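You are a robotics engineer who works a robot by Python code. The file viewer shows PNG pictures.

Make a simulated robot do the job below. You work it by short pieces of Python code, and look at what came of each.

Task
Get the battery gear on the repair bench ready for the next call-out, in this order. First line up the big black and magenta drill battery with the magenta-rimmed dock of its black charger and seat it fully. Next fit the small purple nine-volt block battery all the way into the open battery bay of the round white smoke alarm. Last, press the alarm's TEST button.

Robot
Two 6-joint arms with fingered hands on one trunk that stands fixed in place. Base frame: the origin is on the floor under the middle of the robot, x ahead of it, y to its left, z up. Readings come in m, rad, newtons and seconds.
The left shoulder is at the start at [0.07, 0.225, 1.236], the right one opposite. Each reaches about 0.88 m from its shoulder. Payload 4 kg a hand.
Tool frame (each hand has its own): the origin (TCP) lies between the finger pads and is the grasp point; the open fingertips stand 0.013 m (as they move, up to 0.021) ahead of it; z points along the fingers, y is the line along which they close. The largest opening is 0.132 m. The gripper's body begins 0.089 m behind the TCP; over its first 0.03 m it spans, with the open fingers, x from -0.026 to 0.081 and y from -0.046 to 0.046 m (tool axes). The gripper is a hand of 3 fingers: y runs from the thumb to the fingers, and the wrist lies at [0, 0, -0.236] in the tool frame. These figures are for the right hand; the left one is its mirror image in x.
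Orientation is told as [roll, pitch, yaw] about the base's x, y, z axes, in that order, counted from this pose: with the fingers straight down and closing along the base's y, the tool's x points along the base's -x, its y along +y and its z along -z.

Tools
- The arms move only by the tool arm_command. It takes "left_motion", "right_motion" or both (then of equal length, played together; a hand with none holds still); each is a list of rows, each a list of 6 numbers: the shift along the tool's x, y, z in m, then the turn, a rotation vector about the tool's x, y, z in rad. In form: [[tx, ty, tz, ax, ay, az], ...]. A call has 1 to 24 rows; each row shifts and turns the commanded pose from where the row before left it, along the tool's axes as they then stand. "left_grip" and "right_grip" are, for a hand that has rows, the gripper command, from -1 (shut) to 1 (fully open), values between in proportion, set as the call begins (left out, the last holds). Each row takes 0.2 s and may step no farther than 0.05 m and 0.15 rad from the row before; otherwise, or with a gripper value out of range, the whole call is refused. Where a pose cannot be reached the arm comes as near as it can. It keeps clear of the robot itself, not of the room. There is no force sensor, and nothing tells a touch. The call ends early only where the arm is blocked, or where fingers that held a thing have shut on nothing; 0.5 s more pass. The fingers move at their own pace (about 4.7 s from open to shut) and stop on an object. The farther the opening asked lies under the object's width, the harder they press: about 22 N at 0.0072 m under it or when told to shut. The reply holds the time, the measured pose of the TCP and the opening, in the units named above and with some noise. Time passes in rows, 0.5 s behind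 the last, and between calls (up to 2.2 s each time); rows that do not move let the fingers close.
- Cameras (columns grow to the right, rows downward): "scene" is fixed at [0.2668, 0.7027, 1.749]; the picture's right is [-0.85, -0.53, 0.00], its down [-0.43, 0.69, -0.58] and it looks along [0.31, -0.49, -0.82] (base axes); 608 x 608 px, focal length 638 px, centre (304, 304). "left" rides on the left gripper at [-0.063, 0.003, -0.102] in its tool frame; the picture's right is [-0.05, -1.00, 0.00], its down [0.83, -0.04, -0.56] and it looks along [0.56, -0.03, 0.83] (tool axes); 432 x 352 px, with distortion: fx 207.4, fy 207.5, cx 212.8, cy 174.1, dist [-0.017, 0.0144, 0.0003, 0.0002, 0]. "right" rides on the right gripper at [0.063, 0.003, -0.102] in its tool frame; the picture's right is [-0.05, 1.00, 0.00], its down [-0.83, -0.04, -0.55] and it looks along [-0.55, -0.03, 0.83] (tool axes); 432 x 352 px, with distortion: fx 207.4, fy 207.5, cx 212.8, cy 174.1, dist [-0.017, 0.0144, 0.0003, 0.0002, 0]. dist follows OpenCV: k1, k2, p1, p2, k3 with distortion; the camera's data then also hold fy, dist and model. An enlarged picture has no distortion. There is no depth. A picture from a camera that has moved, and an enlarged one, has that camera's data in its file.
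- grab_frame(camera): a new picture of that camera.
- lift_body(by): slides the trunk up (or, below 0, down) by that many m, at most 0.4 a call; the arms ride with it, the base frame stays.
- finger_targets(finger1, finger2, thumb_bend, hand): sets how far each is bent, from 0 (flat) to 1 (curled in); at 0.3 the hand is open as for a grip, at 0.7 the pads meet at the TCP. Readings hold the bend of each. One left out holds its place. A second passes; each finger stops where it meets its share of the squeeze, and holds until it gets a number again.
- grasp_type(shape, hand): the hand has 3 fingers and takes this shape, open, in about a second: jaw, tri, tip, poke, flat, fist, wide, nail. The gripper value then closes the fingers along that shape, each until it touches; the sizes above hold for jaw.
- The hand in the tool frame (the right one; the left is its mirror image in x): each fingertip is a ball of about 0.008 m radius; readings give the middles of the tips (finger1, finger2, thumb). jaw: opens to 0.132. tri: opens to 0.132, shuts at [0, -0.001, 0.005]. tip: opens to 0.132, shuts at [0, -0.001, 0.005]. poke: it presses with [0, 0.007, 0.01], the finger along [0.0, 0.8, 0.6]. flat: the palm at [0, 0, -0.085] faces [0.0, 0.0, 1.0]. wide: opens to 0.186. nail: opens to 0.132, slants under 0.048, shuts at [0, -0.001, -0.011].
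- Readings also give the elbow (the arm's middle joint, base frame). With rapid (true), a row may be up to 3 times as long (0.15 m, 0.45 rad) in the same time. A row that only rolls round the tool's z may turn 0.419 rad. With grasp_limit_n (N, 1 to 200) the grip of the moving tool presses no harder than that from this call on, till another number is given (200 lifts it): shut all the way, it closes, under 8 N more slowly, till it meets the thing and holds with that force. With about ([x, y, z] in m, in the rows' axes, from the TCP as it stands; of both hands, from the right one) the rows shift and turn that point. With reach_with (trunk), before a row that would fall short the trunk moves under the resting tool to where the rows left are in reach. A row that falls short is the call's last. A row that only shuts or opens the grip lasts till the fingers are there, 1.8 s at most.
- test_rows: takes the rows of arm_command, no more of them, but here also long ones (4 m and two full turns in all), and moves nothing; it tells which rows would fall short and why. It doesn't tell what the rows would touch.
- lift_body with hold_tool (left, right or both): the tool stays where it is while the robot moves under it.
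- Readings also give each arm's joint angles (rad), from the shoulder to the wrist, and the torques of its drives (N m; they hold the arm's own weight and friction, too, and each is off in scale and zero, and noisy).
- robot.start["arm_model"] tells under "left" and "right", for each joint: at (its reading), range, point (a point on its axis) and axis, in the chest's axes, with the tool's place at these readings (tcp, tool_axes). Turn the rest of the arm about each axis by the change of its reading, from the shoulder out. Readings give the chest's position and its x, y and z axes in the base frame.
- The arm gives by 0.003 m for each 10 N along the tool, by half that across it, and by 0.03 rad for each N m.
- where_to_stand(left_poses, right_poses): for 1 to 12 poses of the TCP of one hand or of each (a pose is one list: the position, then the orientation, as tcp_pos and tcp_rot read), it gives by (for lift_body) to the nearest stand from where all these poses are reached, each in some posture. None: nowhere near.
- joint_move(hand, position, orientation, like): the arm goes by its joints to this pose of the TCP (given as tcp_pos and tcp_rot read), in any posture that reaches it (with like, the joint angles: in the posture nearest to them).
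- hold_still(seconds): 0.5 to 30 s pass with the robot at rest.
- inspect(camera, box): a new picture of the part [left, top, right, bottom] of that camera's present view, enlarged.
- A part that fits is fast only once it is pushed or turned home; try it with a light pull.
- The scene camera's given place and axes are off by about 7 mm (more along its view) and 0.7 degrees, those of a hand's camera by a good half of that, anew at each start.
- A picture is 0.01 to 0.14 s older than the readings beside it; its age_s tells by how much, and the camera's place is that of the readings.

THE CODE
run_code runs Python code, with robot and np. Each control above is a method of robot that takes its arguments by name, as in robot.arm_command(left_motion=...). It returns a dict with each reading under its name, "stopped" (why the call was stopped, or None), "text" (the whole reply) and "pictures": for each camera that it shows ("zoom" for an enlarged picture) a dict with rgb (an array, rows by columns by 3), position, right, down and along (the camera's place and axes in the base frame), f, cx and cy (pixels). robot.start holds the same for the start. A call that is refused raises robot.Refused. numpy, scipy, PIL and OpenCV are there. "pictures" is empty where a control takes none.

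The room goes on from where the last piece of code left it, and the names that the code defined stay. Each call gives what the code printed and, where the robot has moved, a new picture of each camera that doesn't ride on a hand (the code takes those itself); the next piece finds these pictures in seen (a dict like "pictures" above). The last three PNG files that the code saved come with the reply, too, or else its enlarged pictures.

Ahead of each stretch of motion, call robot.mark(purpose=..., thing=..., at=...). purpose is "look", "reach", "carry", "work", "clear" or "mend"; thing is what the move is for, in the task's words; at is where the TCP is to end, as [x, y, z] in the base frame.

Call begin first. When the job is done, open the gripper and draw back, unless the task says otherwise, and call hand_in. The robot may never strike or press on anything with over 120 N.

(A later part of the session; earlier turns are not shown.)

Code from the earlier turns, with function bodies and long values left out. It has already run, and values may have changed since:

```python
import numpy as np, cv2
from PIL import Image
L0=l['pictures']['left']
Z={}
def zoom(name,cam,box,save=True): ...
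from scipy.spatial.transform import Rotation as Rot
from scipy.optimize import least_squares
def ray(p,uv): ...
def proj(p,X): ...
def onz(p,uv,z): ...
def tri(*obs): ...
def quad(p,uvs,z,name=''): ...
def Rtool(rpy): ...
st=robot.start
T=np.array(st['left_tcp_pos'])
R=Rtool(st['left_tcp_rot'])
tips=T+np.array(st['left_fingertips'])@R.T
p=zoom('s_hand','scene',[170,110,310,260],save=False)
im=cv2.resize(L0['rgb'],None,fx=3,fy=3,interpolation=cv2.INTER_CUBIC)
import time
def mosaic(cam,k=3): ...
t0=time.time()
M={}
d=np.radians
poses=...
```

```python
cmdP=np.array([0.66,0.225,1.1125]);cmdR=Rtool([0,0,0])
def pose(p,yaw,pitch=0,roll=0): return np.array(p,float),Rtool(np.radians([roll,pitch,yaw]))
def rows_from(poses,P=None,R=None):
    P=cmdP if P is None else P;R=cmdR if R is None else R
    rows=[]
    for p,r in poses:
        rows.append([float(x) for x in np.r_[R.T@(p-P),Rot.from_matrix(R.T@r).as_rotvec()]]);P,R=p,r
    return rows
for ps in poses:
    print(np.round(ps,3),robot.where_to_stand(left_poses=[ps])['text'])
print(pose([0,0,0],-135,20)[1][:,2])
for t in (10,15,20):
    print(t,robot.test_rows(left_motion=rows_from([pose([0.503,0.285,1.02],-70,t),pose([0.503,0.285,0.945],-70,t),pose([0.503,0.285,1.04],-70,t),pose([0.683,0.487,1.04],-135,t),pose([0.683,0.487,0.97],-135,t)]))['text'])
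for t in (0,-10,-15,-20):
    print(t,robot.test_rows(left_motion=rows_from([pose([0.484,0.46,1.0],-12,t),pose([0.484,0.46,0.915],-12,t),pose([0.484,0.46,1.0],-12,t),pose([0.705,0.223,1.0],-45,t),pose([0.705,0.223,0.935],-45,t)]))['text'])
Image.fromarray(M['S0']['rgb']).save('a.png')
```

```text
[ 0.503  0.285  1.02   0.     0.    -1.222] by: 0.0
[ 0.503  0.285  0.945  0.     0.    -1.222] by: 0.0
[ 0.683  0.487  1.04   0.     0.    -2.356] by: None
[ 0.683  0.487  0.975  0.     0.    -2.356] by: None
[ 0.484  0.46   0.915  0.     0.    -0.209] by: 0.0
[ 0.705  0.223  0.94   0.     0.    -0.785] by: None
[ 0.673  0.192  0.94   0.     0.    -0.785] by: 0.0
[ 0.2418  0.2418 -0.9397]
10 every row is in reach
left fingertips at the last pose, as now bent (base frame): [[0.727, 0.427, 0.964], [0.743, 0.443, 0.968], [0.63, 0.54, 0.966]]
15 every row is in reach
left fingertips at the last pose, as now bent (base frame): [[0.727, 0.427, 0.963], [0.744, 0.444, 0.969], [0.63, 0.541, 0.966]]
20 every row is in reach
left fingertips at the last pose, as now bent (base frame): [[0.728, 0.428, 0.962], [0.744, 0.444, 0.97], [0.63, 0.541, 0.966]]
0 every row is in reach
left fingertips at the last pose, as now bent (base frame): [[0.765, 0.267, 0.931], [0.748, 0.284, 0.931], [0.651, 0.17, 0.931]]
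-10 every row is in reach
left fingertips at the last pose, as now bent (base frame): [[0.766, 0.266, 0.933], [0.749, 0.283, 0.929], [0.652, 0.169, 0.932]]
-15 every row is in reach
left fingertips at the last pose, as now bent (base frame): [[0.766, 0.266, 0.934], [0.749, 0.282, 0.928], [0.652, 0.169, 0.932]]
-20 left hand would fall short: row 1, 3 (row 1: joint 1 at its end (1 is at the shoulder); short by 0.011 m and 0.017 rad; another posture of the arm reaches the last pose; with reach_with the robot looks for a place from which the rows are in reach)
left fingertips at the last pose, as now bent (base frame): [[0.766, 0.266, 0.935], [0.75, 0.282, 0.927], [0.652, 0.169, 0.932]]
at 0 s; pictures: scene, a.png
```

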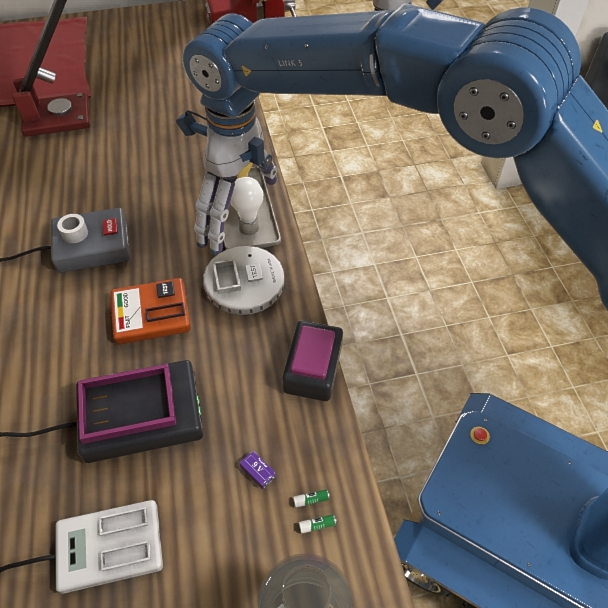

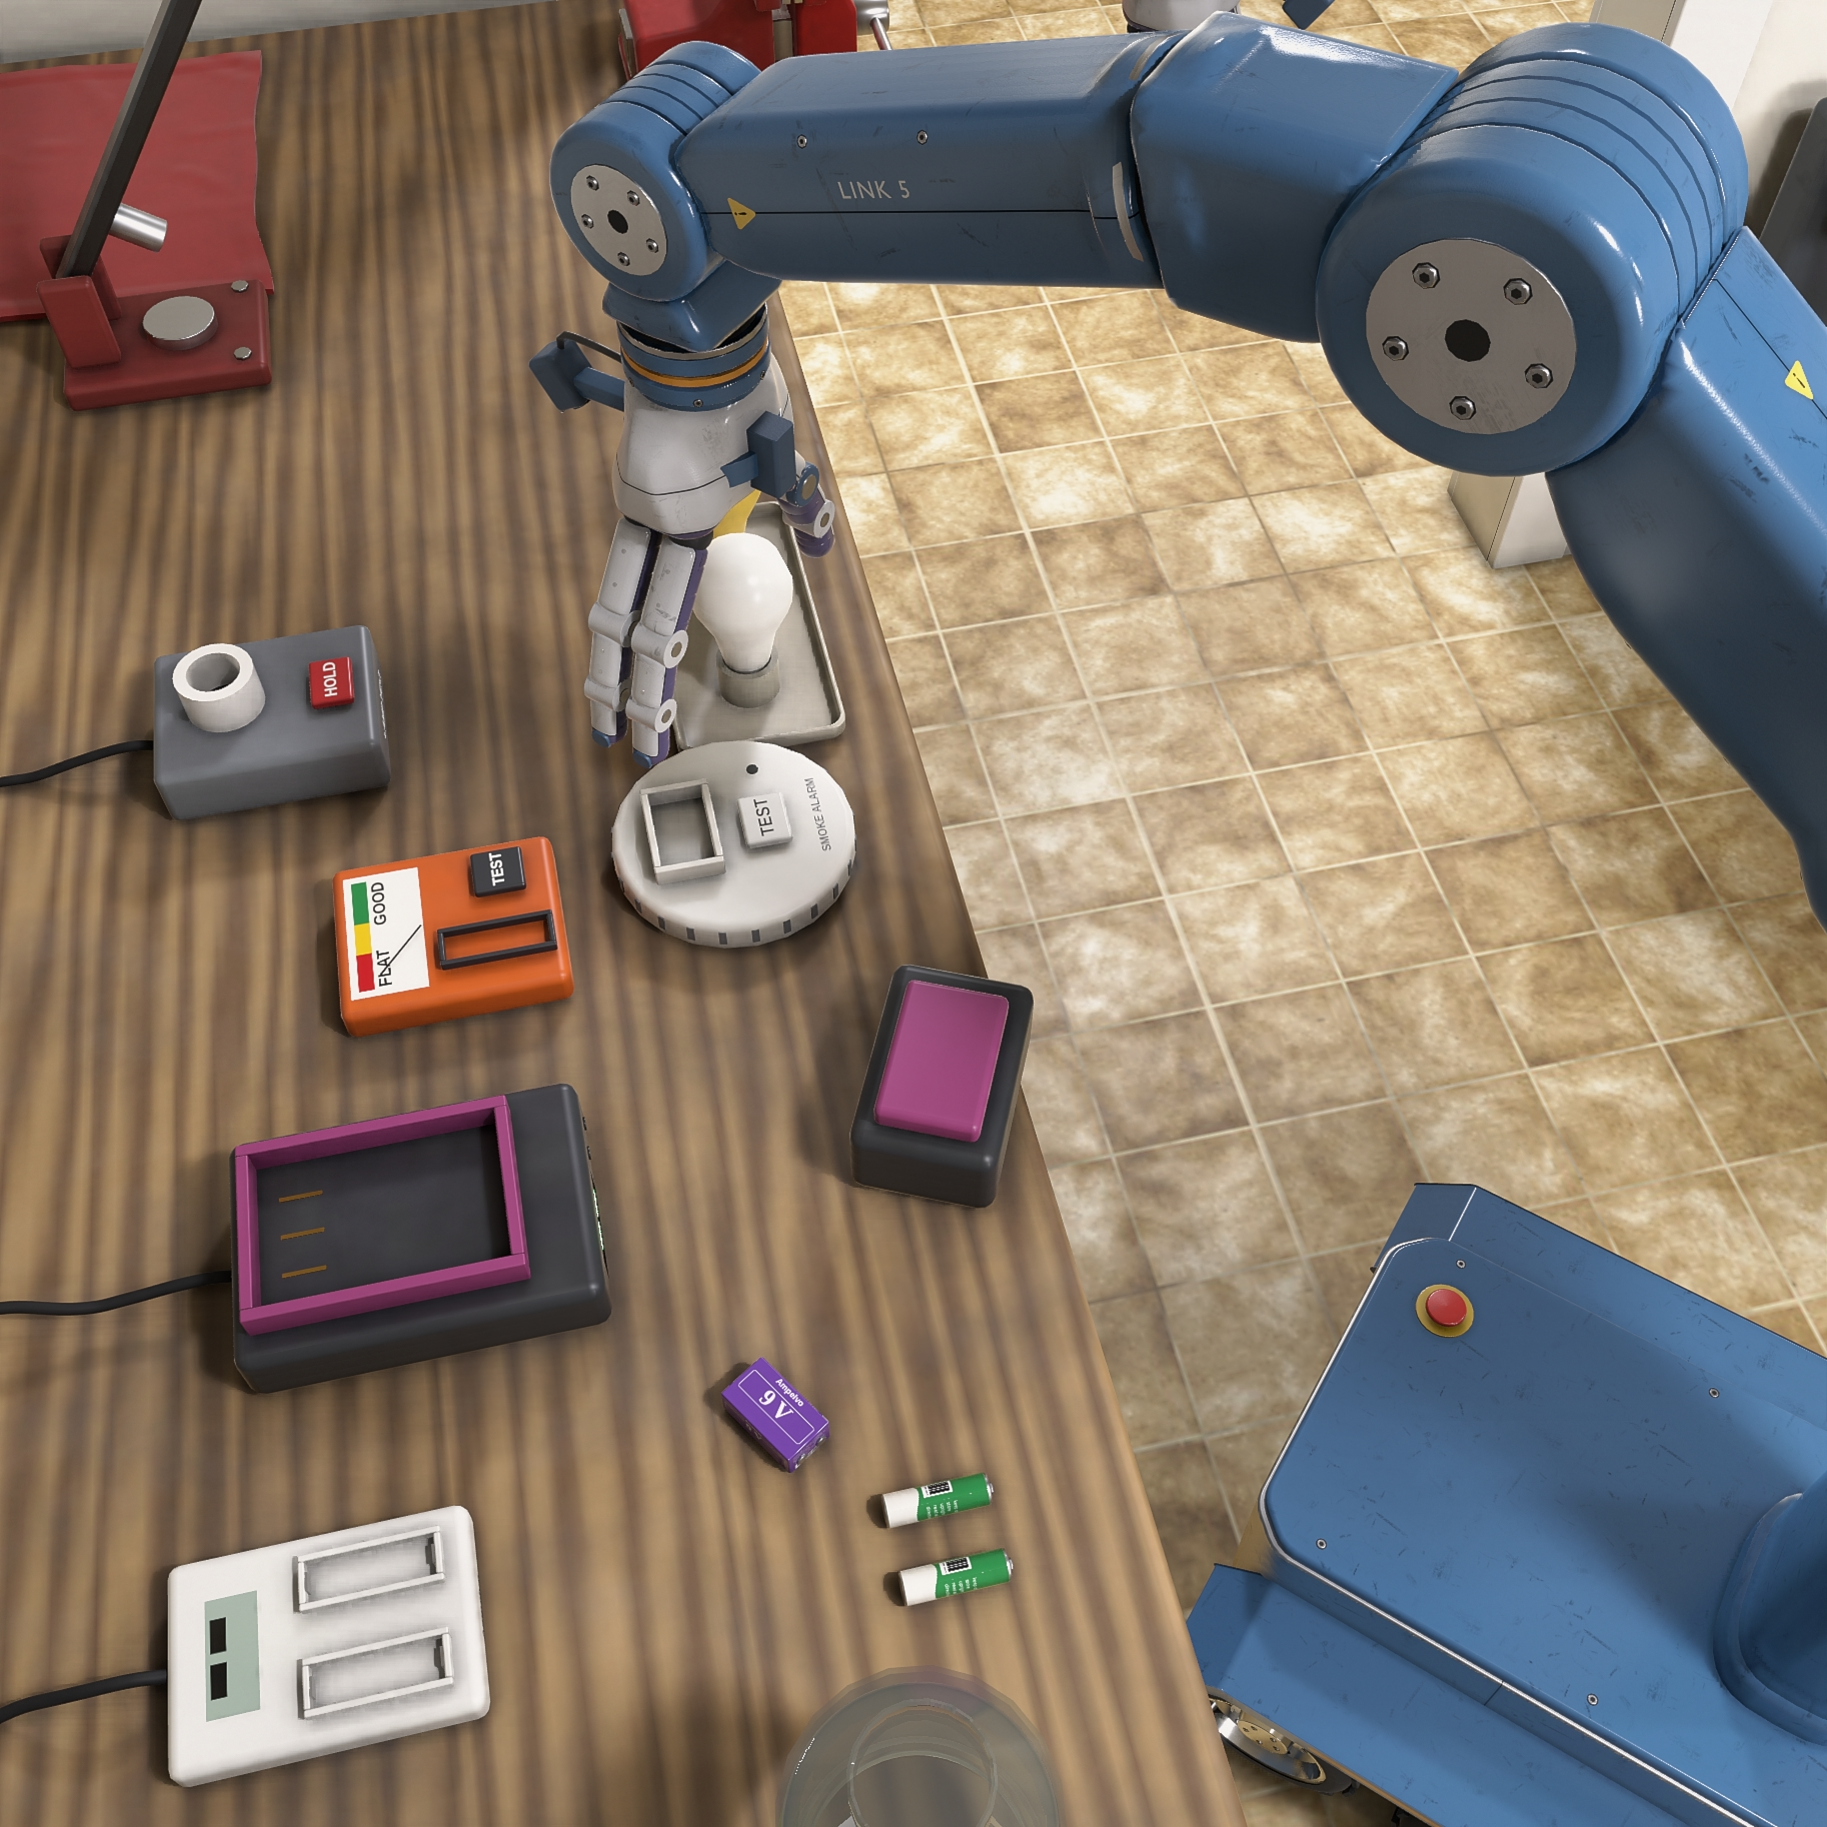

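```python
from scipy.spatial.transform import Slerp
LOG=[]
def g(op): return float(np.clip(-1+2*op/0.132,-1,1))
def ease(n): 
    s=np.arange(1,n+1)/n; return s*s*(3-2*s)
def path(target,n,via=None,rot_span=(0,1)):
    """Bezier path through control points via, eased."""
    pts=[cmdP]+[np.array(v,float) for v in (via or [])]+[target[0]]
    sl=Slerp([0,1],Rot.from_matrix([cmdR,target[1]]));out=[]
    for s in ease(n):
        q=list(pts)
        while len(q)>1:q=[a*(1-s)+b*s for a,b in zip(q[:-1],q[1:])]
        out.append((q[0],sl(np.clip((s-rot_span[0])/(rot_span[1]-rot_span[0]),0,1)).as_matrix()))
    return out
def show(r):
    global last
    last=r;LOG.append((cmdP.copy(),cmdR.copy(),{k:v for k,v in r.items() if k!='pictures'}))
    print('t',r['time'],'stopped',r['stopped'],'pos',r['left_tcp_pos'],'err mm',np.round((np.array(r['left_tcp_pos'])-cmdP)*1000,1),'rot',np.round(np.degrees(r['left_tcp_rot']),2),'open',r['left_opening'])
    print('  tips',r['left_fingertips'],'bend',r['left_bend'],'\n  q',r['left_joint angles'],'tau',r['left_joint torques'],'elbow',r['left_elbow'],'chest',r['chest position'])
def go(poses,**kw):
    global cmdP,cmdR
    rows=rows_from(poses)
    a=np.array(rows);assert np.linalg.norm(a[:,:3],axis=1).max()<=0.05 and np.linalg.norm(a[:,3:],axis=1).max()<=0.15,(np.linalg.norm(a[:,:3],axis=1).max(),np.linalg.norm(a[:,3:],axis=1).max())
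    r=robot.arm_command(left_motion=rows,**kw)
    cmdP,cmdR=poses[-1][0].copy(),poses[-1][1].copy()
    show(r);return r
tg=pose([0.506,0.279,1.02],-70.3,12)
robot.mark(purpose='reach',thing='drill battery',at=[0.504,0.285,0.945])
r=go(path(tg,13,via=[[0.53,0.27,1.10]]),left_grip=g(0.112))
print(r['text']);print(r['pictures'].keys())
M['L1']=mosaic('left',4);M['L1']['rd']=LOG[-1][2];M['L0']['rd']={k:v for k,v in robot.start.items() if k!='pictures'}
Image.fromarray(M['L1']['rgb']).save('a.png')
```

```text
t 3.8 stopped None pos [0.5047, 0.2785, 1.0205] err mm [-1.3 -0.5  0.5] rot [  0.17  11.8  -70.36] open 0.1106
  tips [[-0.0119, 0.0633, 0.0051], [0.0123, 0.0636, 0.0049], [0.0003, -0.0652, 0.0039]] bend [0.36, 0.36, 0.37] 
  q [2.557, 0.028, 0.0, 1.876, -0.326, -0.752, 0.578] tau [14.77, -1.03, -0.59, -5.18, -0.08, -0.17, -0.02] elbow [0.2744, 0.2334, 1.4895] chest [0.0233, -0.0011, 1.2353]
time: 3.8
left_tcp_pos: [0.5047, 0.2785, 1.0205]
left_tcp_rot: [0.003, 0.206, -1.228]
left_opening: 0.1106
left_shape: jaw
left_bend: [0.36, 0.36, 0.37]
left_fingertips: [[-0.0119, 0.0633, 0.0051], [0.0123, 0.0636, 0.0049], [0.0003, -0.0652, 0.0039]]
left_joint angles: [2.557, 0.028, 0.0, 1.876, -0.326, -0.752, 0.578]
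left_joint torques: [14.77, -1.03, -0.59, -5.18, -0.08, -0.17, -0.02]
left_elbow: [0.2744, 0.2334, 1.4895]
right_tcp_pos: [0.6599, -0.2244, 1.1129]
right_tcp_rot: [-0.001, 0.001, 0.0]
right_opening: 0.1318
right_shape: jaw
right_bend: [0.3, 0.3, 0.3]
right_fingertips: [[0.0123, 0.0732, 0.0048], [-0.0124, 0.0741, 0.0052], [-0.0002, -0.0749, 0.0042]]
right_joint angles: [2.332, 0.0, 0.0, 1.094, 0.0, -1.22, -1.571]
right_joint torques: [19.69, -0.13, -1.75, -5.98, -0.16, -0.07, -0.17]
right_elbow: [0.3223, -0.2224, 1.4374]
left joints allow a turn about the tool's z of: [3.491, -2.443]
trunk travel left (down, up): [-0.769, 0.071]
chest position: [0.0233, -0.0011, 1.2353]
chest axes: [[0.9998, 0.0, -0.0191], [0.0, 1.0, 0.0], [0.0191, 0.0, 0.9998]]
dict_keys([])
pos spread [0. 0. 0.] (1393, 1712, 3)
at 4 s; pictures: scene, a.png
```

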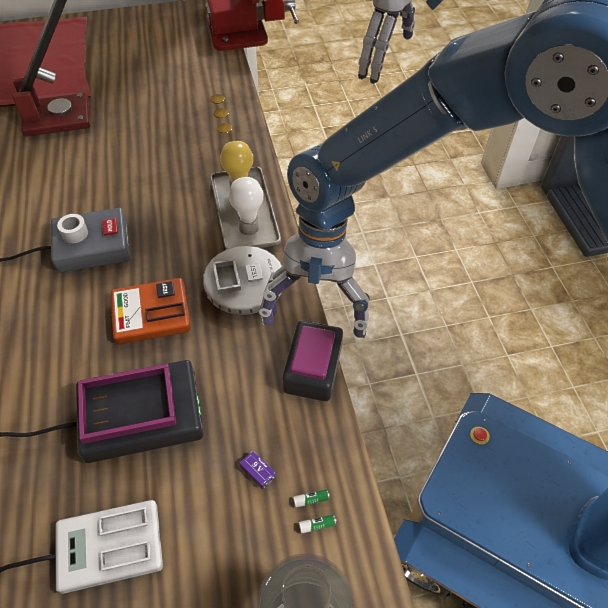

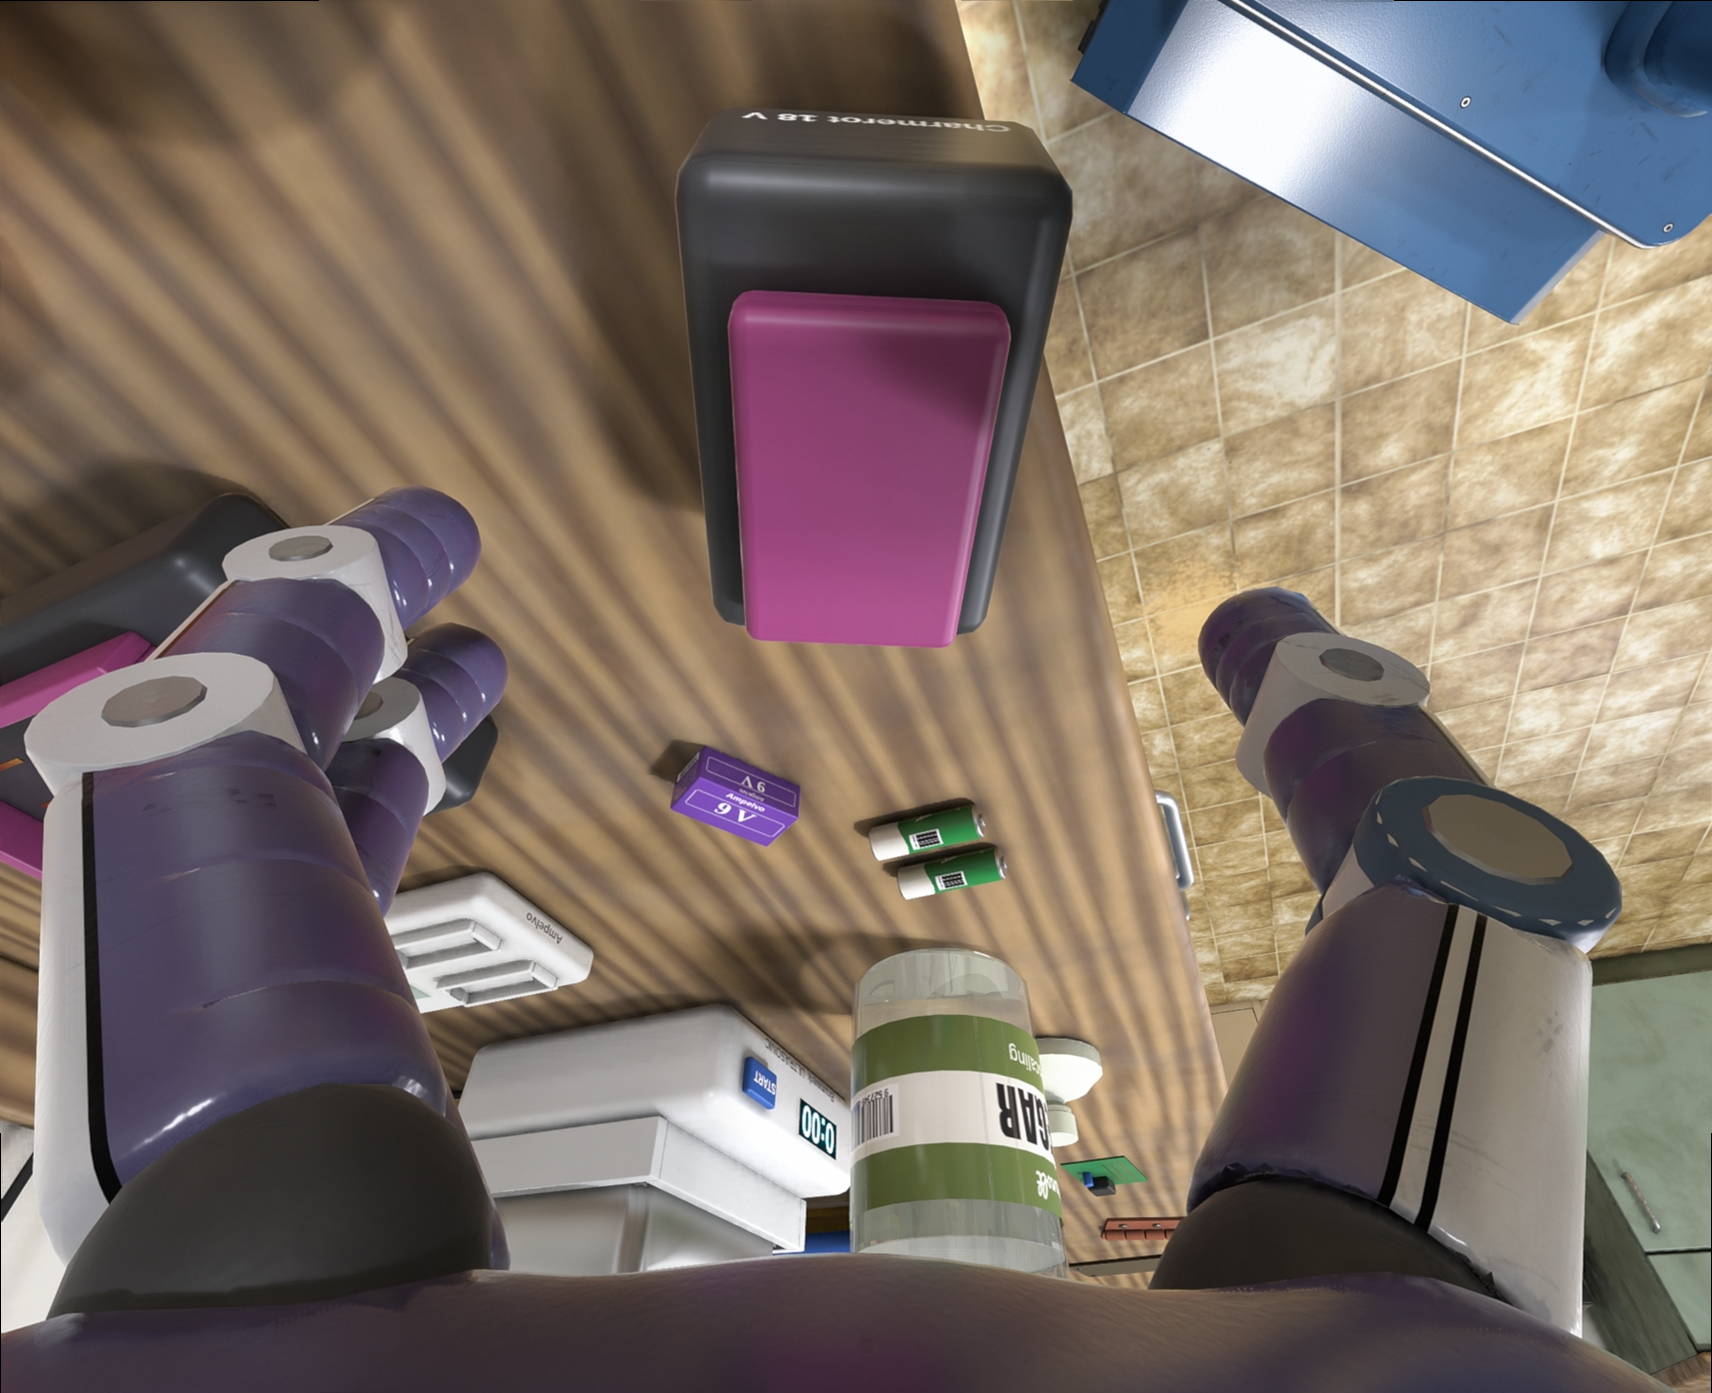

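```python
import itertools
PAR={};SIG={};PRI={}
def addp(n,v,s): PAR[n]=np.array(v,float);PRI[n]=np.array(v,float);SIG[n]=np.broadcast_to(np.array(s,float),PAR[n].shape).copy()
addp('cS',np.zeros(6),[.005,.005,.009,.009,.009,.009]);addp('cL',np.zeros(6),[.003,.003,.005,.005,.005,.005])
def addview(v): addp('v'+v,np.zeros(6),[.0003]*3+[.001]*3)
addview('L0');addview('L1')
def camof(v,P=None):
    P=P or PAR;p=M[v];A=np.array([p['right'],p['down'],p['along']]).T
    U,_,Vt=np.linalg.svd(A);A=U@Vt
    c=P['c'+v[0]]+(P['v'+v] if 'v'+v in P else 0)
    return p['position']+A@c[:3],A@Rot.from_rotvec(c[3:]).as_matrix()
def corr(v,p=None):
    q=dict(M[v] if p is None else p);o,A=camof(v);q.update(position=o,right=A[:,0],down=A[:,1],along=A[:,2]);return q
def nrm(p,uv): uv=np.atleast_2d(uv).astype(float);return np.c_[(uv[:,0]-p['cx'])/p['f'],(uv[:,1]-p['cy'])/p['f'],np.ones(len(uv))]
SG=np.array(list(itertools.product([-1,1],repeat=3)),float)
def Rz(a): return np.array([[np.cos(a),-np.sin(a),0],[np.sin(a),np.cos(a),0],[0,0,1]])
addp('tz',[0.90],.05)
addp('db',[0.504,0.285,d(109.7)],[.05,.05,.2]);addp('dbs',[.108,.072,.052,.006],[.02,.02,.02,.002]);addp('cap',[.076,.05,.01,.003,0],[.02,.02,.02,.001,.005])
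addp('nv',[0.484,0.46,d(168)],[.05,.05,.2]);addp('nvs',[.045,.025,.016],.02)
addp('dock',[0.683,0.487,0.955,d(45)],[.05,.05,.05,.2]);addp('docks',[.115,.078,.0055,.016],.02)
addp('bay',[0.705,0.223,0.9365,d(135)],[.05,.05,.05,.2]);addp('bays',[.049,.029,.0037,.012],.02)
def sh_db(P,v):
    s=P['dbs'];R=Rz(P['db'][2]);c=np.r_[P['db'][:2],P['tz'][0]+s[2]/2];return c+(SG*(s[:3]/2-s[3]))@R.T,s[3]
def sh_cap(P,v):
    s=P['cap'];R=Rz(P['db'][2]);c=np.r_[P['db'][:2],P['tz'][0]+P['dbs'][2]+s[2]/2]+R[:,0]*s[4];return c+(SG*(s[:3]/2-s[3]))@R.T,s[3]
def sh_nv(P,v):
    s=P['nvs'];R=Rz(P['nv'][2]);c=np.r_[P['nv'][:2],P['tz'][0]+s[2]/2];return c+(SG*(s/2-.001))@R.T,.001
def frame_out(n):
    def f(P,v):
        s=P[n+'s'];R=Rz(P[n][3]);c=P[n][:3]-[0,0,s[3]/2];return c+(SG*(np.array([s[0]/2+s[2],s[1]/2+s[2],s[3]/2])-.0007))@R.T,.0007
    return f
def corner(n,a,b,k=0):
    return lambda P:P[n][:3]+Rz(P[n][3])@np.array([a*P[n+'s'][0]/2,b*P[n+'s'][1]/2,-k*P[n+'s'][3]])
def nvc(a,b): return lambda P:np.r_[P['nv'][:2],P['tz'][0]]+Rz(P['nv'][2])@(P['nvs']*[a/2,b/2,1])
SH={'db':sh_db,'cap':sh_cap,'nv':sh_nv,'dock':frame_out('dock'),'bay':frame_out('bay')}
PTS=[];EDG={}
def pt(v,p,uv,fn,s=2): PTS.append((v,nrm(p,uv)[0,:2],fn,s/p['f']))
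def free(n,obs,s=1.5):
    addp(n,tri(*[(corr(v,p),uv) for v,p,uv in obs])[0],1)
    for v,p,uv in obs: pt(v,p,uv,lambda P,n=n:P[n],s)
for (a,b),s,l in zip([(-1,-1),(-1,1),(1,1),(1,-1)],[(82,121),(263,90),(316,331),(128,363)],[(231,47),(302,147),(167,283),(95,199)]):
    pt('S0',Z['s_bay'],s,corner('bay',a,b),3);pt('L0',Z['l_bay'],l,corner('bay',a,b),1.5)
for (a,b),s,l in zip([(1,-1),(-1,-1),(-1,1),(1,1)],[(69,177),(402,114),(426,312),(75,383)],[None,(146,174),(79,289),None]):
    pt('S0',Z['s_dock'],s,corner('dock',a,b),1.5)
    if l:pt('L0',Z['l_dock'],l,corner('dock',a,b),1.5)
pt('S0',Z['s_bay'],(91,161),corner('bay',-1,-1,1),3)
for (a,b),s,l in zip([(-1,1),(1,1),(1,-1),(-1,-1)],[(253,110),(480,327),(346,458),(119,232)],[(697,776),(798,818),(769,846),(671,807)]):
    pt('S0',Z['s_9v'],s,nvc(a,b),6);pt('L1',M['L1'],l,nvc(a,b),3)
free('led',[('S0',Z['s_bay'],(435,36)),('L0',Z['l_bay'],(403,198))])
free('sc1',[('S0',M['S0'],(1592,1699)),('L0',M['L0'],(885,741)),('L1',M['L1'],(1466,101))])
free('sc2',[('S0',M['S0'],(1714,1392)),('L0',M['L0'],(1077,748))])
free('sc3',[('S0',M['S0'],(1460,1264)),('L0',M['L0'],(1109,613))])
free('sc4',[('L1',M['L1'],(1668,228)),('L0',M['L0'],(874,867))])
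free('red',[('S0',M['S0'],(1446,1306)),('L0',M['L0'],(1073,618))],2)
def resid(P,split=False):
    C={};out=[]
    for v,x,fn,s in PTS:
        if v not in C:C[v]=camof(v,P)
        o,A=C[v];X=A.T@(fn(P)-o);out.append((X[:2]/X[2]-x)/s)
    E={}
    for key,(N,s) in EDG.items():
        v,n=key[:2]
        if v not in C:C[v]=camof(v,P)
        o,A=C[v];c,r=SH[n](P,v);X=(c-o)@A
        e=((N@X.T).max(1)+r);E[key]=e;out.append(e/s)
    if split:return out[:len(PTS)],E
    return np.concatenate(out)
def solve(names=None,verbose=True):
    names=names or list(PAR)
    def un(x):
        P=dict(PAR);i=0
        for n in names:k=len(PAR[n]);P[n]=x[i:i+k];i+=k
        return P
    x0=np.concatenate([PAR[n] for n in names]);pr=np.concatenate([PRI[n] for n in names]);sg=np.concatenate([SIG[n] for n in names])
    def f(x):
        r=resid(un(x));r=np.sign(r)*np.sqrt(np.log1p(r*r/2)*2)
        return np.r_[r,(x-pr)/sg]
    s=least_squares(f,x0,x_scale='jac',max_nfev=60);PAR.update(un(s.x))
    sd=un(np.sqrt(np.diag(np.linalg.inv(s.jac.T@s.jac))))
    if verbose:
        for n in names:print(n,PAR[n],'sd',sd[n])
        a,E=resid(PAR,True);print('pts',np.round([np.linalg.norm(x) for x in a],1));print({k:(len(e),round(float(np.median(abs(e))*1000),2)) for k,e in E.items()})
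U_=np.random.RandomState(0).randn(400,3);U_/=np.linalg.norm(U_,axis=1)[:,None]
def outline(v,n,p):
    c,r=SH[n](PAR,v);q=corr(v,p)
    uv=proj(q,(c[:,None]+r*U_[None]).reshape(-1,3)).astype(np.float32)
    return cv2.convexHull(uv)[:,0]
from scipy.ndimage import map_coordinates,gaussian_filter
def edges(v,n,p,w=6,tag='',ok=None,k=8,sig=.0004,minlen=18,thr=2.0):
    H=outline(v,n,p);cen=H.mean(0)
    lab=gaussian_filter(cv2.cvtColor(p['rgb'],cv2.COLOR_RGB2LAB).astype(float)*[.6,1.5,1.5],(0.8,0.8,0))
    N=[];found=[]
    for a,b in zip(H,np.roll(H,-1,0)):
        L=np.linalg.norm(b-a)
        if L<minlen:continue
        t=(b-a)/L;nn=np.array([t[1],-t[0]]);nn*=np.sign(nn@(a-cen))
        for s in np.linspace(.12,.88,k if L>3*minlen else 3):
            c=a+s*(b-a)
            if not(w+3<c[0]<lab.shape[1]-w-3 and w+3<c[1]<lab.shape[0]-w-3) or (ok and not ok(c,nn)):continue
            ds=np.arange(-w,w+.01,.25);Q=c+ds[:,None,None]*nn+np.arange(-3,4)[None,:,None]*t-0.5
            pr=np.stack([map_coordinates(lab[...,i],[Q[...,1],Q[...,0]],order=1).mean(1) for i in range(3)],1)
            gr=np.linalg.norm(pr[4:]-pr[:-4],axis=1);i=gr.argmax()
            if gr[i]<thr or i in(0,len(gr)-1):continue
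            e=c+ds[i+2]*nn;found.append(e)
            x=nrm(p,[e,e+t*10,e+nn*10]);m=np.cross(x[0],x[1]);m/=np.linalg.norm(m);m*=np.sign(m@x[2]);N.append(m)
    if N:EDG[(v,n,tag)]=(np.array(N),sig)
    return found
def overlay(v,names,p,found=(),crop=None,size=700):
    im=p['rgb'].copy();Hs=[outline(v,n,p) for n in names]
    if crop is None:
        a=np.vstack(Hs);lo=np.maximum(a.min(0)-30,0);hi=np.minimum(a.max(0)+30,im.shape[1::-1]);crop=[*lo,*hi]
    x0,y0,x1,y1=[int(x) for x in crop];s=size/max(x1-x0,y1-y0)
    im=cv2.resize(im[y0:y1,x0:x1],None,fx=s,fy=s,interpolation=cv2.INTER_CUBIC)
    for H in Hs:cv2.polylines(im,[np.round((((H-[x0,y0])*s)-.5)*16).astype(np.int32)],True,(0,255,0),1,cv2.LINE_AA,4)
    for e in found:cv2.circle(im,tuple(int(round(x)) for x in (e-[x0,y0])*s-.5),2,(255,255,0),-1)
    out=np.zeros((size,size,3),np.uint8);out[:min(size,im.shape[0]),:min(size,im.shape[1])]=im[:size,:size];return out
def sheet(ims,fn,cols=3):
    while len(ims)%cols:ims=ims+[ims[0]*0]
    Image.fromarray(np.vstack([np.hstack(ims[i:i+cols]) for i in range(0,len(ims),cols)])).save(fn)
solve()
jobs=[('S0',['db','cap'],Z['s_db']),('L0',['db','cap'],Z['l_db']),('L1',['db','cap'],M['L1']),('S0',['nv'],Z['s_9v']),('L1',['nv'],M['L1']),('S0',['dock'],Z['s_dock'])]
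sheet([overlay(v,ns,p,size=500) for v,ns,p in jobs],'a.png')
```

```text
cS [ 0.0027  0.003  -0.0044 -0.      0.0046 -0.0101] sd [0.0037 0.0042 0.0077 0.0042 0.0036 0.0039]
cL [-0.0026  0.0006 -0.0005  0.0068 -0.0043  0.0027] sd [0.0021 0.0026 0.0033 0.0027 0.0035 0.0036]
vL0 [-0.      0.      0.      0.0002 -0.0003 -0.0001] sd [0.0003 0.0003 0.0003 0.001  0.001  0.001 ]
vL1 [-0.      0.     -0.      0.0001  0.0001  0.0002] sd [0.0003 0.0003 0.0003 0.001  0.001  0.001 ]
tz [0.899] sd [0.019]
db [0.504  0.285  1.9146] sd [0.05 0.05 0.2 ]
dbs [0.108 0.072 0.052 0.006] sd [0.02  0.02  0.02  0.002]
cap [ 0.076  0.05   0.01   0.003 -0.   ] sd [0.02  0.02  0.02  0.001 0.005]
nv [0.48   0.4642 2.9366] sd [0.0021 0.0021 0.0153]
nvs [0.0443 0.0245 0.0158] sd [0.0008 0.0008 0.0186]
dock [0.6794 0.4939 0.953  0.7916] sd [0.0017 0.0022 0.0047 0.0057]
docks [0.115  0.0781 0.0055 0.016 ] sd [0.0013 0.0009 0.02   0.02  ]
bay [0.7059 0.2263 0.9296 2.3625] sd [0.0019 0.0018 0.0053 0.0066]
bays [0.0505 0.0297 0.0037 0.0105] sd [0.0007 0.0004 0.02   0.0009]
led [0.7019 0.1665 0.9191] sd [0.002  0.0024 0.0057]
sc1 [0.0152 0.1383 0.2708] sd [0.008  0.0042 0.0141]
sc2 [ 0.017  -0.1396  0.2722] sd [0.0084 0.0077 0.0153]
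sc3 [ 0.2344 -0.1379  0.2652] sd [0.006  0.0075 0.0158]
sc4 [-0.207   0.1401  0.3029] sd [0.0514 0.007  0.0548]
red [ 0.2296 -0.09    0.2756] sd [0.006  0.007  0.0158]
pts [0.2 0.5 0.1 0.6 0.6 0.3 0.5 0.6 0.4 0.1 0.6 0.2 0.5 0.4 0.6 0.2 0.3 0.4 0.4 0.3 0.7 0.2 0.7 0.2 0.3 0.4 0.2 0.5 0.1 0.2 0.4 0.6 0.  0.  0.  0. ]
{}
at 4 s; pictures: a.png
```

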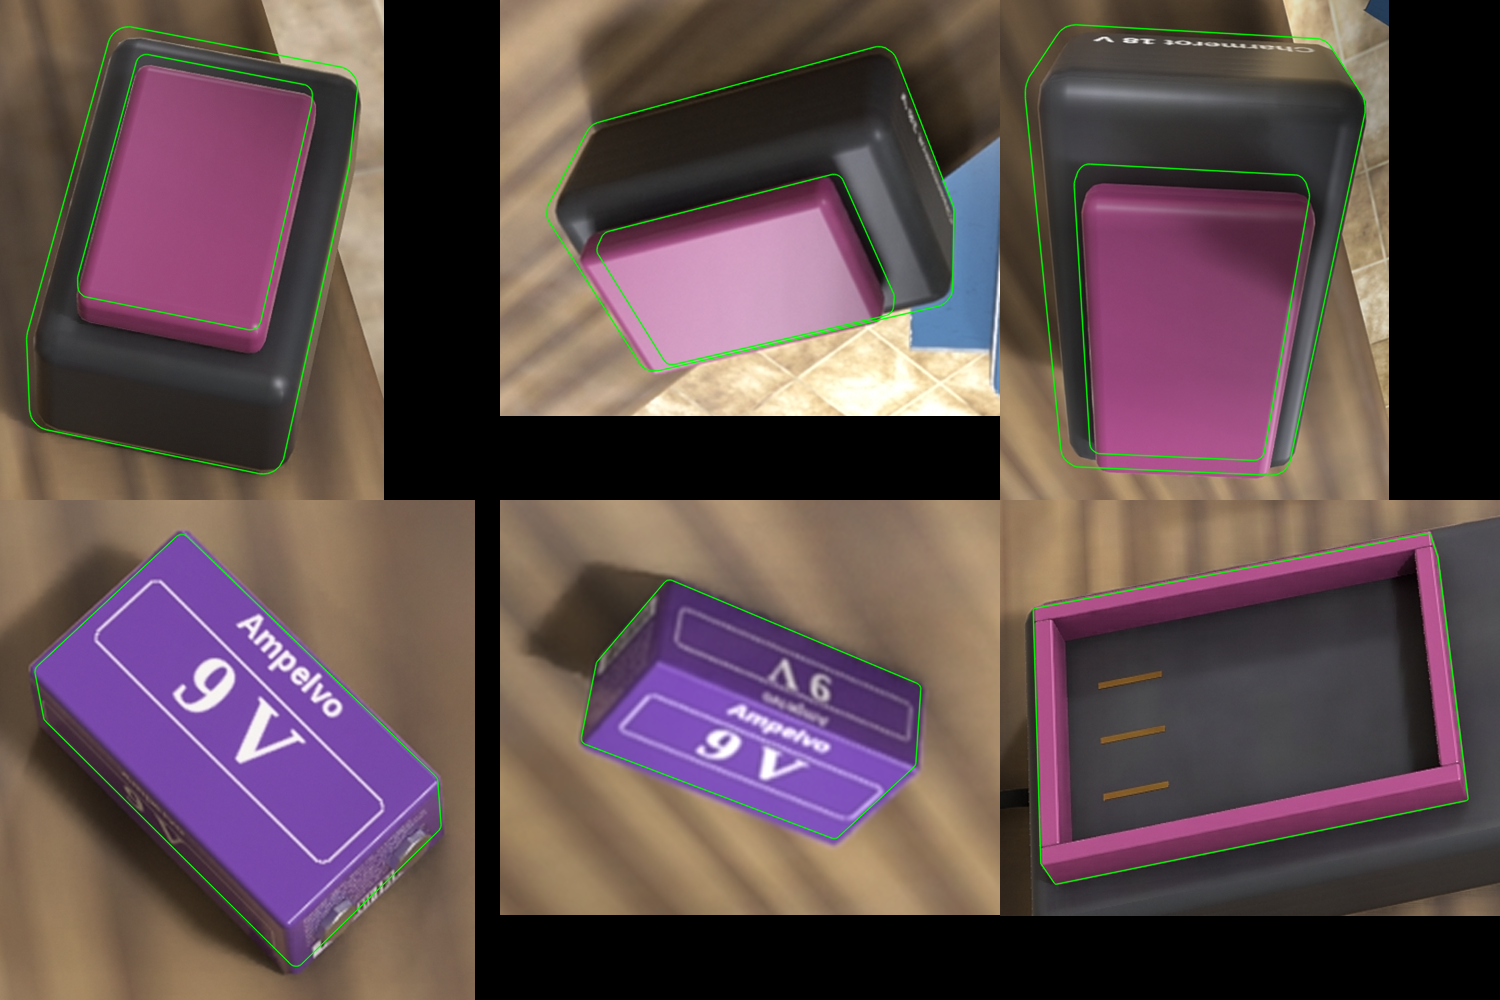

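```python
PAR['db'][:2]=[0.502,0.2875];PAR['dbs'][:2]=[.105,.069];PAR['cap'][4]=.003
SIG['cap'][4]=.02
def notin(v,n,p,m=8):
    H=outline(v,n,p);return lambda c,nn:cv2.pointPolygonTest(H,(float(c[0]),float(c[1])),True)<-m
for w in (14,8,5):
    F=[]
    for v,ns,p in jobs:
        f=[]
        for n in ns:
            f+=edges(v,n,p,w=w if n in('db','cap') else 6,ok=notin(v,'cap',p,w) if n=='db' else None)
        F.append(f)
    solve(verbose=w==5)
sheet([overlay(v,ns,p,f,size=500) for (v,ns,p),f in zip(jobs,F)],'a.png')
zoom('s_hand1','scene',[250,215,380,345]);
```

```text
cS [ 0.0021  0.0045 -0.006   0.0011  0.0047 -0.0109] sd [0.0026 0.0032 0.0055 0.0031 0.0028 0.0035]
cL [-0.0033  0.0007 -0.0015  0.007  -0.0035  0.0021] sd [0.0011 0.0023 0.0026 0.0018 0.003  0.0032]
vL0 [-0.     -0.      0.0001  0.0005 -0.0001  0.    ] sd [0.0003 0.0003 0.0003 0.0009 0.0009 0.0009]
vL1 [-0.      0.     -0.0001 -0.0002 -0.0002  0.0001] sd [0.0003 0.0003 0.0003 0.0009 0.0009 0.0009]
tz [0.8991] sd [0.0037]
db [0.5027 0.2851 1.918 ] sd [0.001  0.001  0.0043]
dbs [0.1058 0.0712 0.0488 0.0052] sd [0.0009 0.0006 0.0005 0.0007]
cap [0.0786 0.0513 0.0143 0.004  0.0049] sd [0.0007 0.0004 0.0006 0.0006 0.0002]
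nv [0.48   0.4654 2.9391] sd [0.0011 0.0012 0.0093]
nvs [0.0445 0.0257 0.0161] sd [0.0004 0.0004 0.0004]
dock [0.6794 0.4949 0.953  0.7927] sd [0.001  0.0012 0.0036 0.0047]
docks [0.1147 0.0788 0.0058 0.0158] sd [0.0009 0.0007 0.0002 0.001 ]
bay [0.7064 0.2268 0.9291 2.3633] sd [0.001  0.0011 0.0038 0.0065]
bays [0.0507 0.0298 0.0037 0.0105] sd [0.0004 0.0004 0.02   0.0009]
led [0.7025 0.1668 0.9186] sd [0.0012 0.0014 0.0039]
sc1 [0.0146 0.1375 0.2691] sd [0.0047 0.0034 0.0088]
sc2 [ 0.0166 -0.1411  0.2705] sd [0.0051 0.0054 0.0093]
sc3 [ 0.2345 -0.1393  0.2635] sd [0.0039 0.005  0.0096]
sc4 [-0.2121  0.1388  0.2971] sd [0.0436 0.0057 0.046 ]
red [ 0.2296 -0.0912  0.274 ] sd [0.0039 0.005  0.0101]
pts [0.2 0.5 0.1 0.5 0.5 0.2 0.5 0.6 0.7 0.9 0.8 0.3 0.7 1.1 0.6 0.8 0.7 0.4 0.4 0.7 0.9 1.  1.4 0.3 0.5 0.4 0.2 0.4 0.1 0.2 0.3 0.6 0.  0.1 0.  0. ]
{('S0', 'db', ''): (41, 0.19), ('S0', 'cap', ''): (32, 0.08), ('L0', 'db', ''): (23, 0.66), ('L0', 'cap', ''): (32, 0.05), ('L1', 'db', ''): (39, 0.1), ('L1', 'cap', ''): (32, 0.06), ('S0', 'nv', ''): (36, 0.1), ('L1', 'nv', ''): (28, 0.15), ('S0', 'dock', ''): (38, 0.03)}
s_hand1 (608, 608, 3) {'position': array([0.2668, 0.7027, 1.749 ]), 'right': array([-0.8478, -0.5303,  0.    ]), 'down': array([-0.4323,  0.6911, -0.5792]), 'along': array([ 0.3072, -0.491 , -0.8152]), 'f': np.float64(2981.4), 'cx': np.float64(252.6), 'cy': np.float64(416.2), 'age_s': np.float64(0.071)}
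at 4 s; pictures: a.png, s_hand1.png
```

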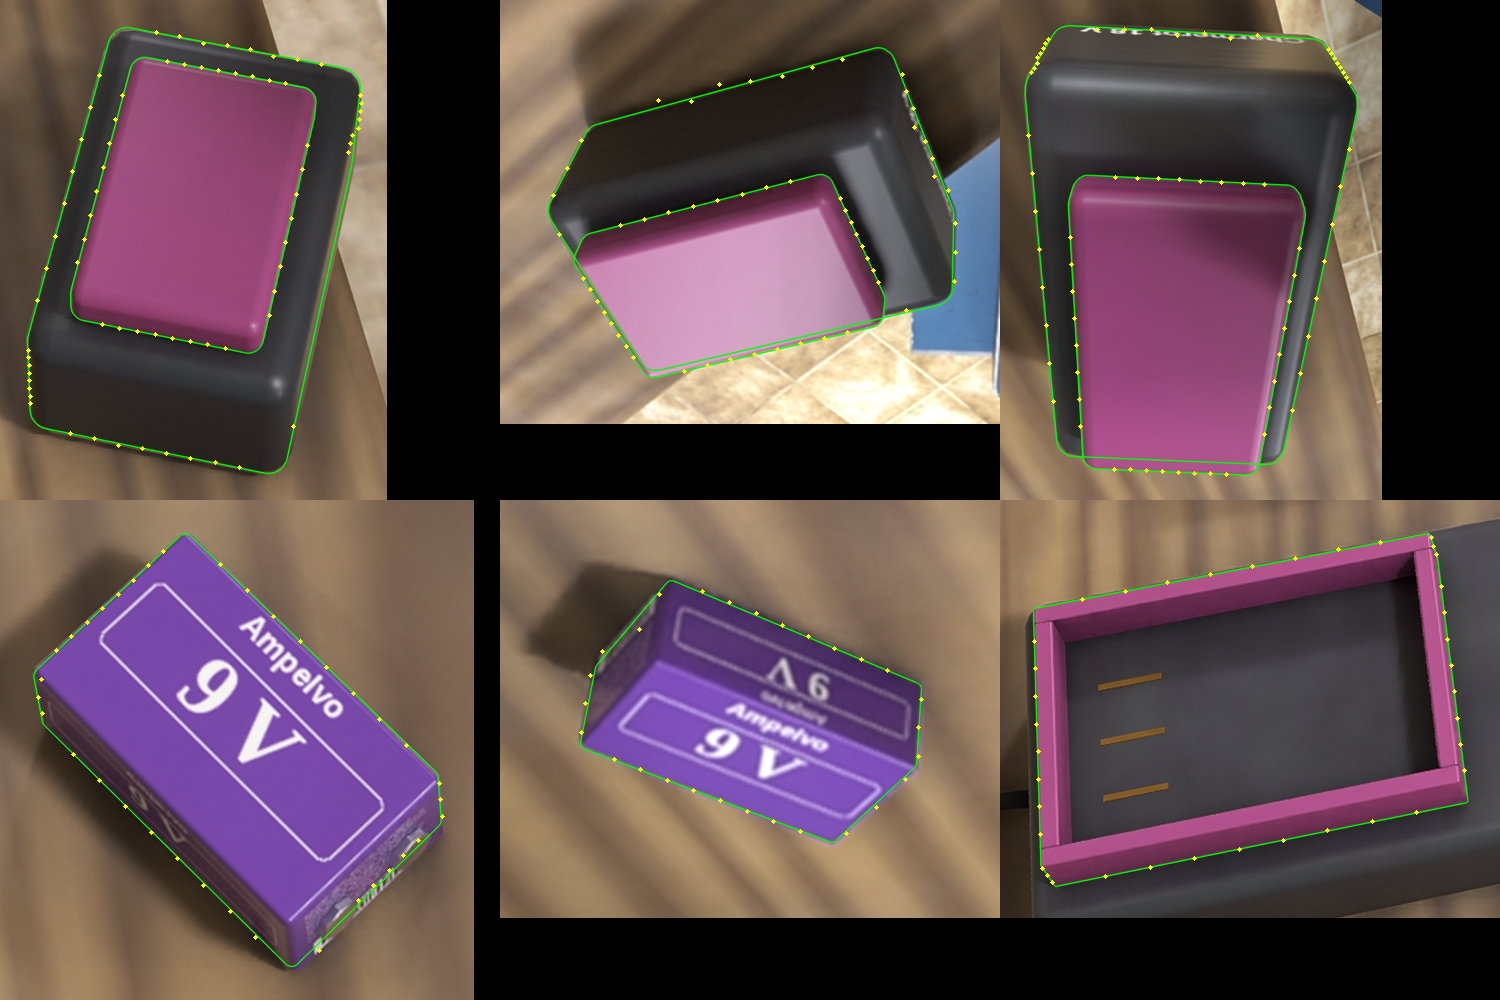

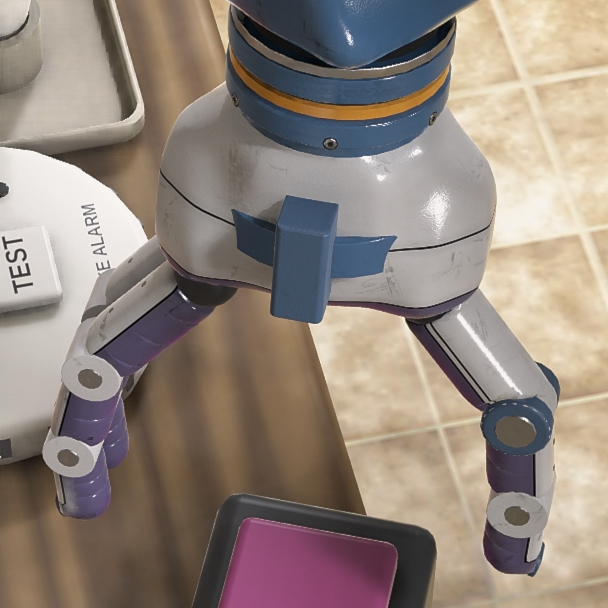

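```python
Z['s_hand1']['rd']=LOG[-1][2];Z['s_hand']['rd']=M['L0']['rd']
tg=pose([0.503,0.2853,0.9375],-70.1,12)
robot.mark(purpose='reach',thing='drill battery',at=tg[0].tolist())
go(path(tg,6),left_grip=g(0.09))
go([tg],left_grip=-1)
p=robot.grab_frame(camera='left')['pictures']['left'];Image.fromarray(p['rgb']).resize((864,704),Image.LANCZOS).save('a.png')
zoom('s_g1','scene',[250,280,380,410]);Z['s_g1']['rd']=LOG[-1][2]
```

```text
t 5.5 stopped None pos [0.5034, 0.2845, 0.9384] err mm [ 0.4 -0.8  0.9] rot [  0.17  11.86 -70.42] open 0.0884
  tips [[-0.0115, 0.0528, 0.0048], [0.0121, 0.0526, 0.0053], [-0.0003, -0.0535, 0.0046]] bend [0.43, 0.43, 0.44] 
  q [2.358, 0.052, 0.0, 1.861, -0.436, -0.583, 0.684] tau [16.38, -1.2, -0.49, -3.86, -0.12, -0.01, 0.02] elbow [0.3189, 0.2419, 1.4398] chest [0.0235, -0.0012, 1.2353]
t 7.3 stopped None pos [0.5021, 0.285, 0.9379] err mm [-0.9 -0.3  0.4] rot [  0.17  11.86 -70.36] open 0.0679
  tips [[-0.0116, 0.0406, 0.0048], [0.0119, 0.0397, 0.0053], [-0.0006, -0.0451, 0.004]] bend [0.51, 0.51, 0.48] 
  q [2.36, 0.052, 0.0, 1.864, -0.44, -0.579, 0.688] tau [16.76, -1.92, -0.51, -4.42, -0.09, 0.04, -0.02] elbow [0.317, 0.2413, 1.4455] chest [0.0234, -0.0011, 1.2353]
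s_g1 (608, 608, 3) {'position': array([0.2668, 0.7027, 1.749 ]), 'right': array([-0.8478, -0.5303,  0.    ]), 'down': array([-0.4323,  0.6911, -0.5792]), 'along': array([ 0.3072, -0.491 , -0.8152]), 'f': np.float64(2981.4), 'cx': np.float64(252.6), 'cy': np.float64(112.2), 'age_s': np.float64(0.063)}
at 7 s; pictures: scene, a.png, s_g1.png
```

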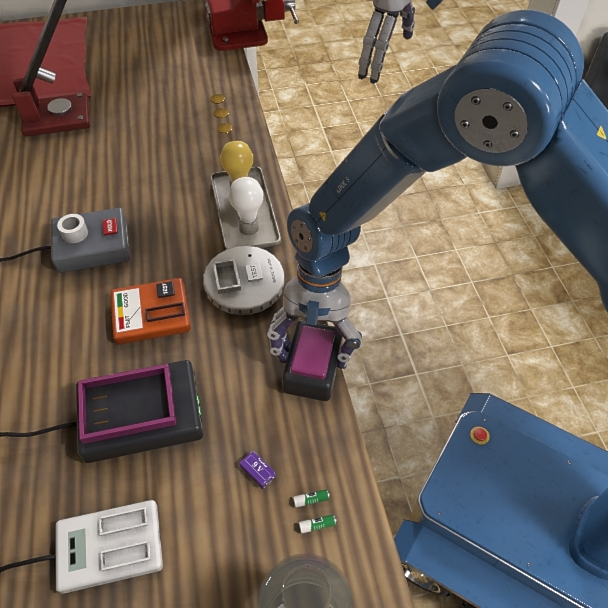

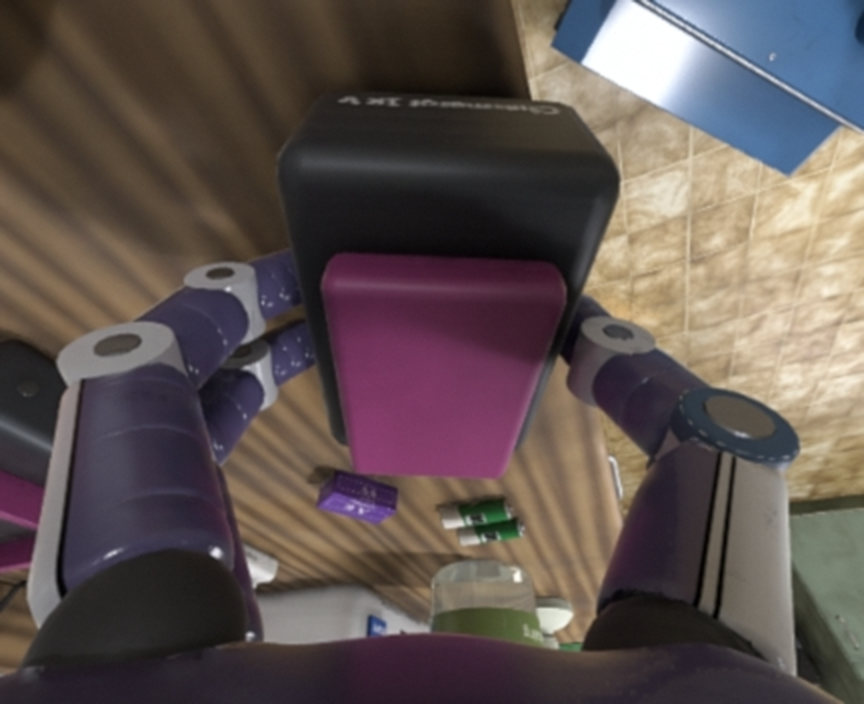

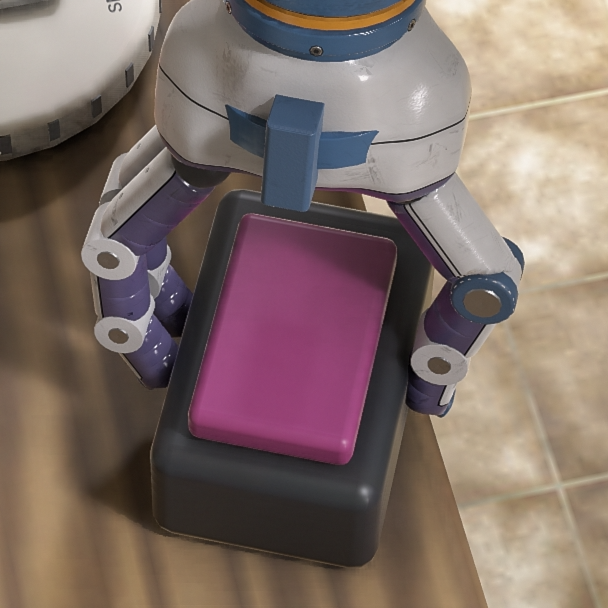

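```python
M['L2']=mosaic('left',3);M['L2']['rd']=LOG[-1][2];addview('L2')
zoom('l2_9v','left',[140,218,214,278],save=False)
tg=pose([0.6805,0.4938,1.006],-134.7,12)
robot.mark(purpose='carry',thing='drill battery',at=tg[0].tolist())
ps=path(tg,17,via=[[0.503,0.2853,1.04],[0.52,0.305,1.05],[0.675,0.487,1.05]],rot_span=(0.08,0.95))
print(np.array([p for p,_ in ps]))
go(ps)
M['L3']=mosaic('left',3);M['L3']['rd']=LOG[-1][2];addview('L3')
Image.fromarray(M['L3']['rgb']).save('a.png')
zoom('s_h3','scene',[50,300,220,470]);Z['s_h3']['rd']=LOG[-1][2]
```

```text
pos spread [0. 0. 0.] (1048, 1287, 3)
l2_9v (349, 432, 3) {'position': array([0.5335, 0.2066, 1.0242]), 'right': array([-0.9238, -0.3827, -0.0135]), 'down': array([-0.2767,  0.6428,  0.7142]), 'along': array([-0.2647,  0.6636, -0.6998]), 'f': np.float64(1201.3), 'cx': np.float64(424.0), 'cy': np.float64(-254.5), 'age_s': np.float64(0.038)}
[[0.503  0.2853 0.9415]
 [0.5032 0.2855 0.9524]
 [0.5039 0.2864 0.9677]
 [0.5062 0.289  0.9849]
 [0.5111 0.2947 1.0017]
 [0.5199 0.3051 1.0163]
 [0.5336 0.3212 1.0276]
 [0.5524 0.3432 1.0353]
 [0.5753 0.3701 1.0392]
 [0.6004 0.3996 1.0397]
 [0.6251 0.4285 1.0371]
 [0.6465 0.4537 1.0322]
 [0.6628 0.4729 1.0258]
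 [0.6732 0.4851 1.0188]
 [0.6784 0.4913 1.0124]
 [0.6802 0.4934 1.0077]
 [0.6805 0.4938 1.006 ]]
t 11.6 stopped None pos [0.6791, 0.4934, 1.0076] err mm [-1.4 -0.4  1.6] rot [   0.06   11.8  -134.36] open 0.0675
  tips [[-0.0116, 0.0406, 0.0048], [0.0119, 0.0397, 0.0053], [-0.0006, -0.0451, 0.004]] bend [0.51, 0.51, 0.48] 
  q [2.108, 0.452, 0.0, 0.939, -0.367, -0.937, -1.002] tau [22.21, -5.7, -0.48, -9.9, -0.17, 0.49, 0.0] elbow [0.3343, 0.3642, 1.3566] chest [0.026, 0.0004, 1.2354]
pos spread [0. 0. 0.] (1048, 1287, 3)
s_h3 (608, 608, 3) {'position': array([0.2668, 0.7027, 1.749 ]), 'right': array([-0.8478, -0.5303,  0.    ]), 'down': array([-0.4323,  0.6911, -0.5792]), 'along': array([ 0.3072, -0.491 , -0.8152]), 'f': np.float64(2279.9), 'cx': np.float64(908.4), 'cy': np.float64(14.3), 'age_s': np.float64(0.049)}
at 12 s; pictures: scene, a.png, s_h3.png
```

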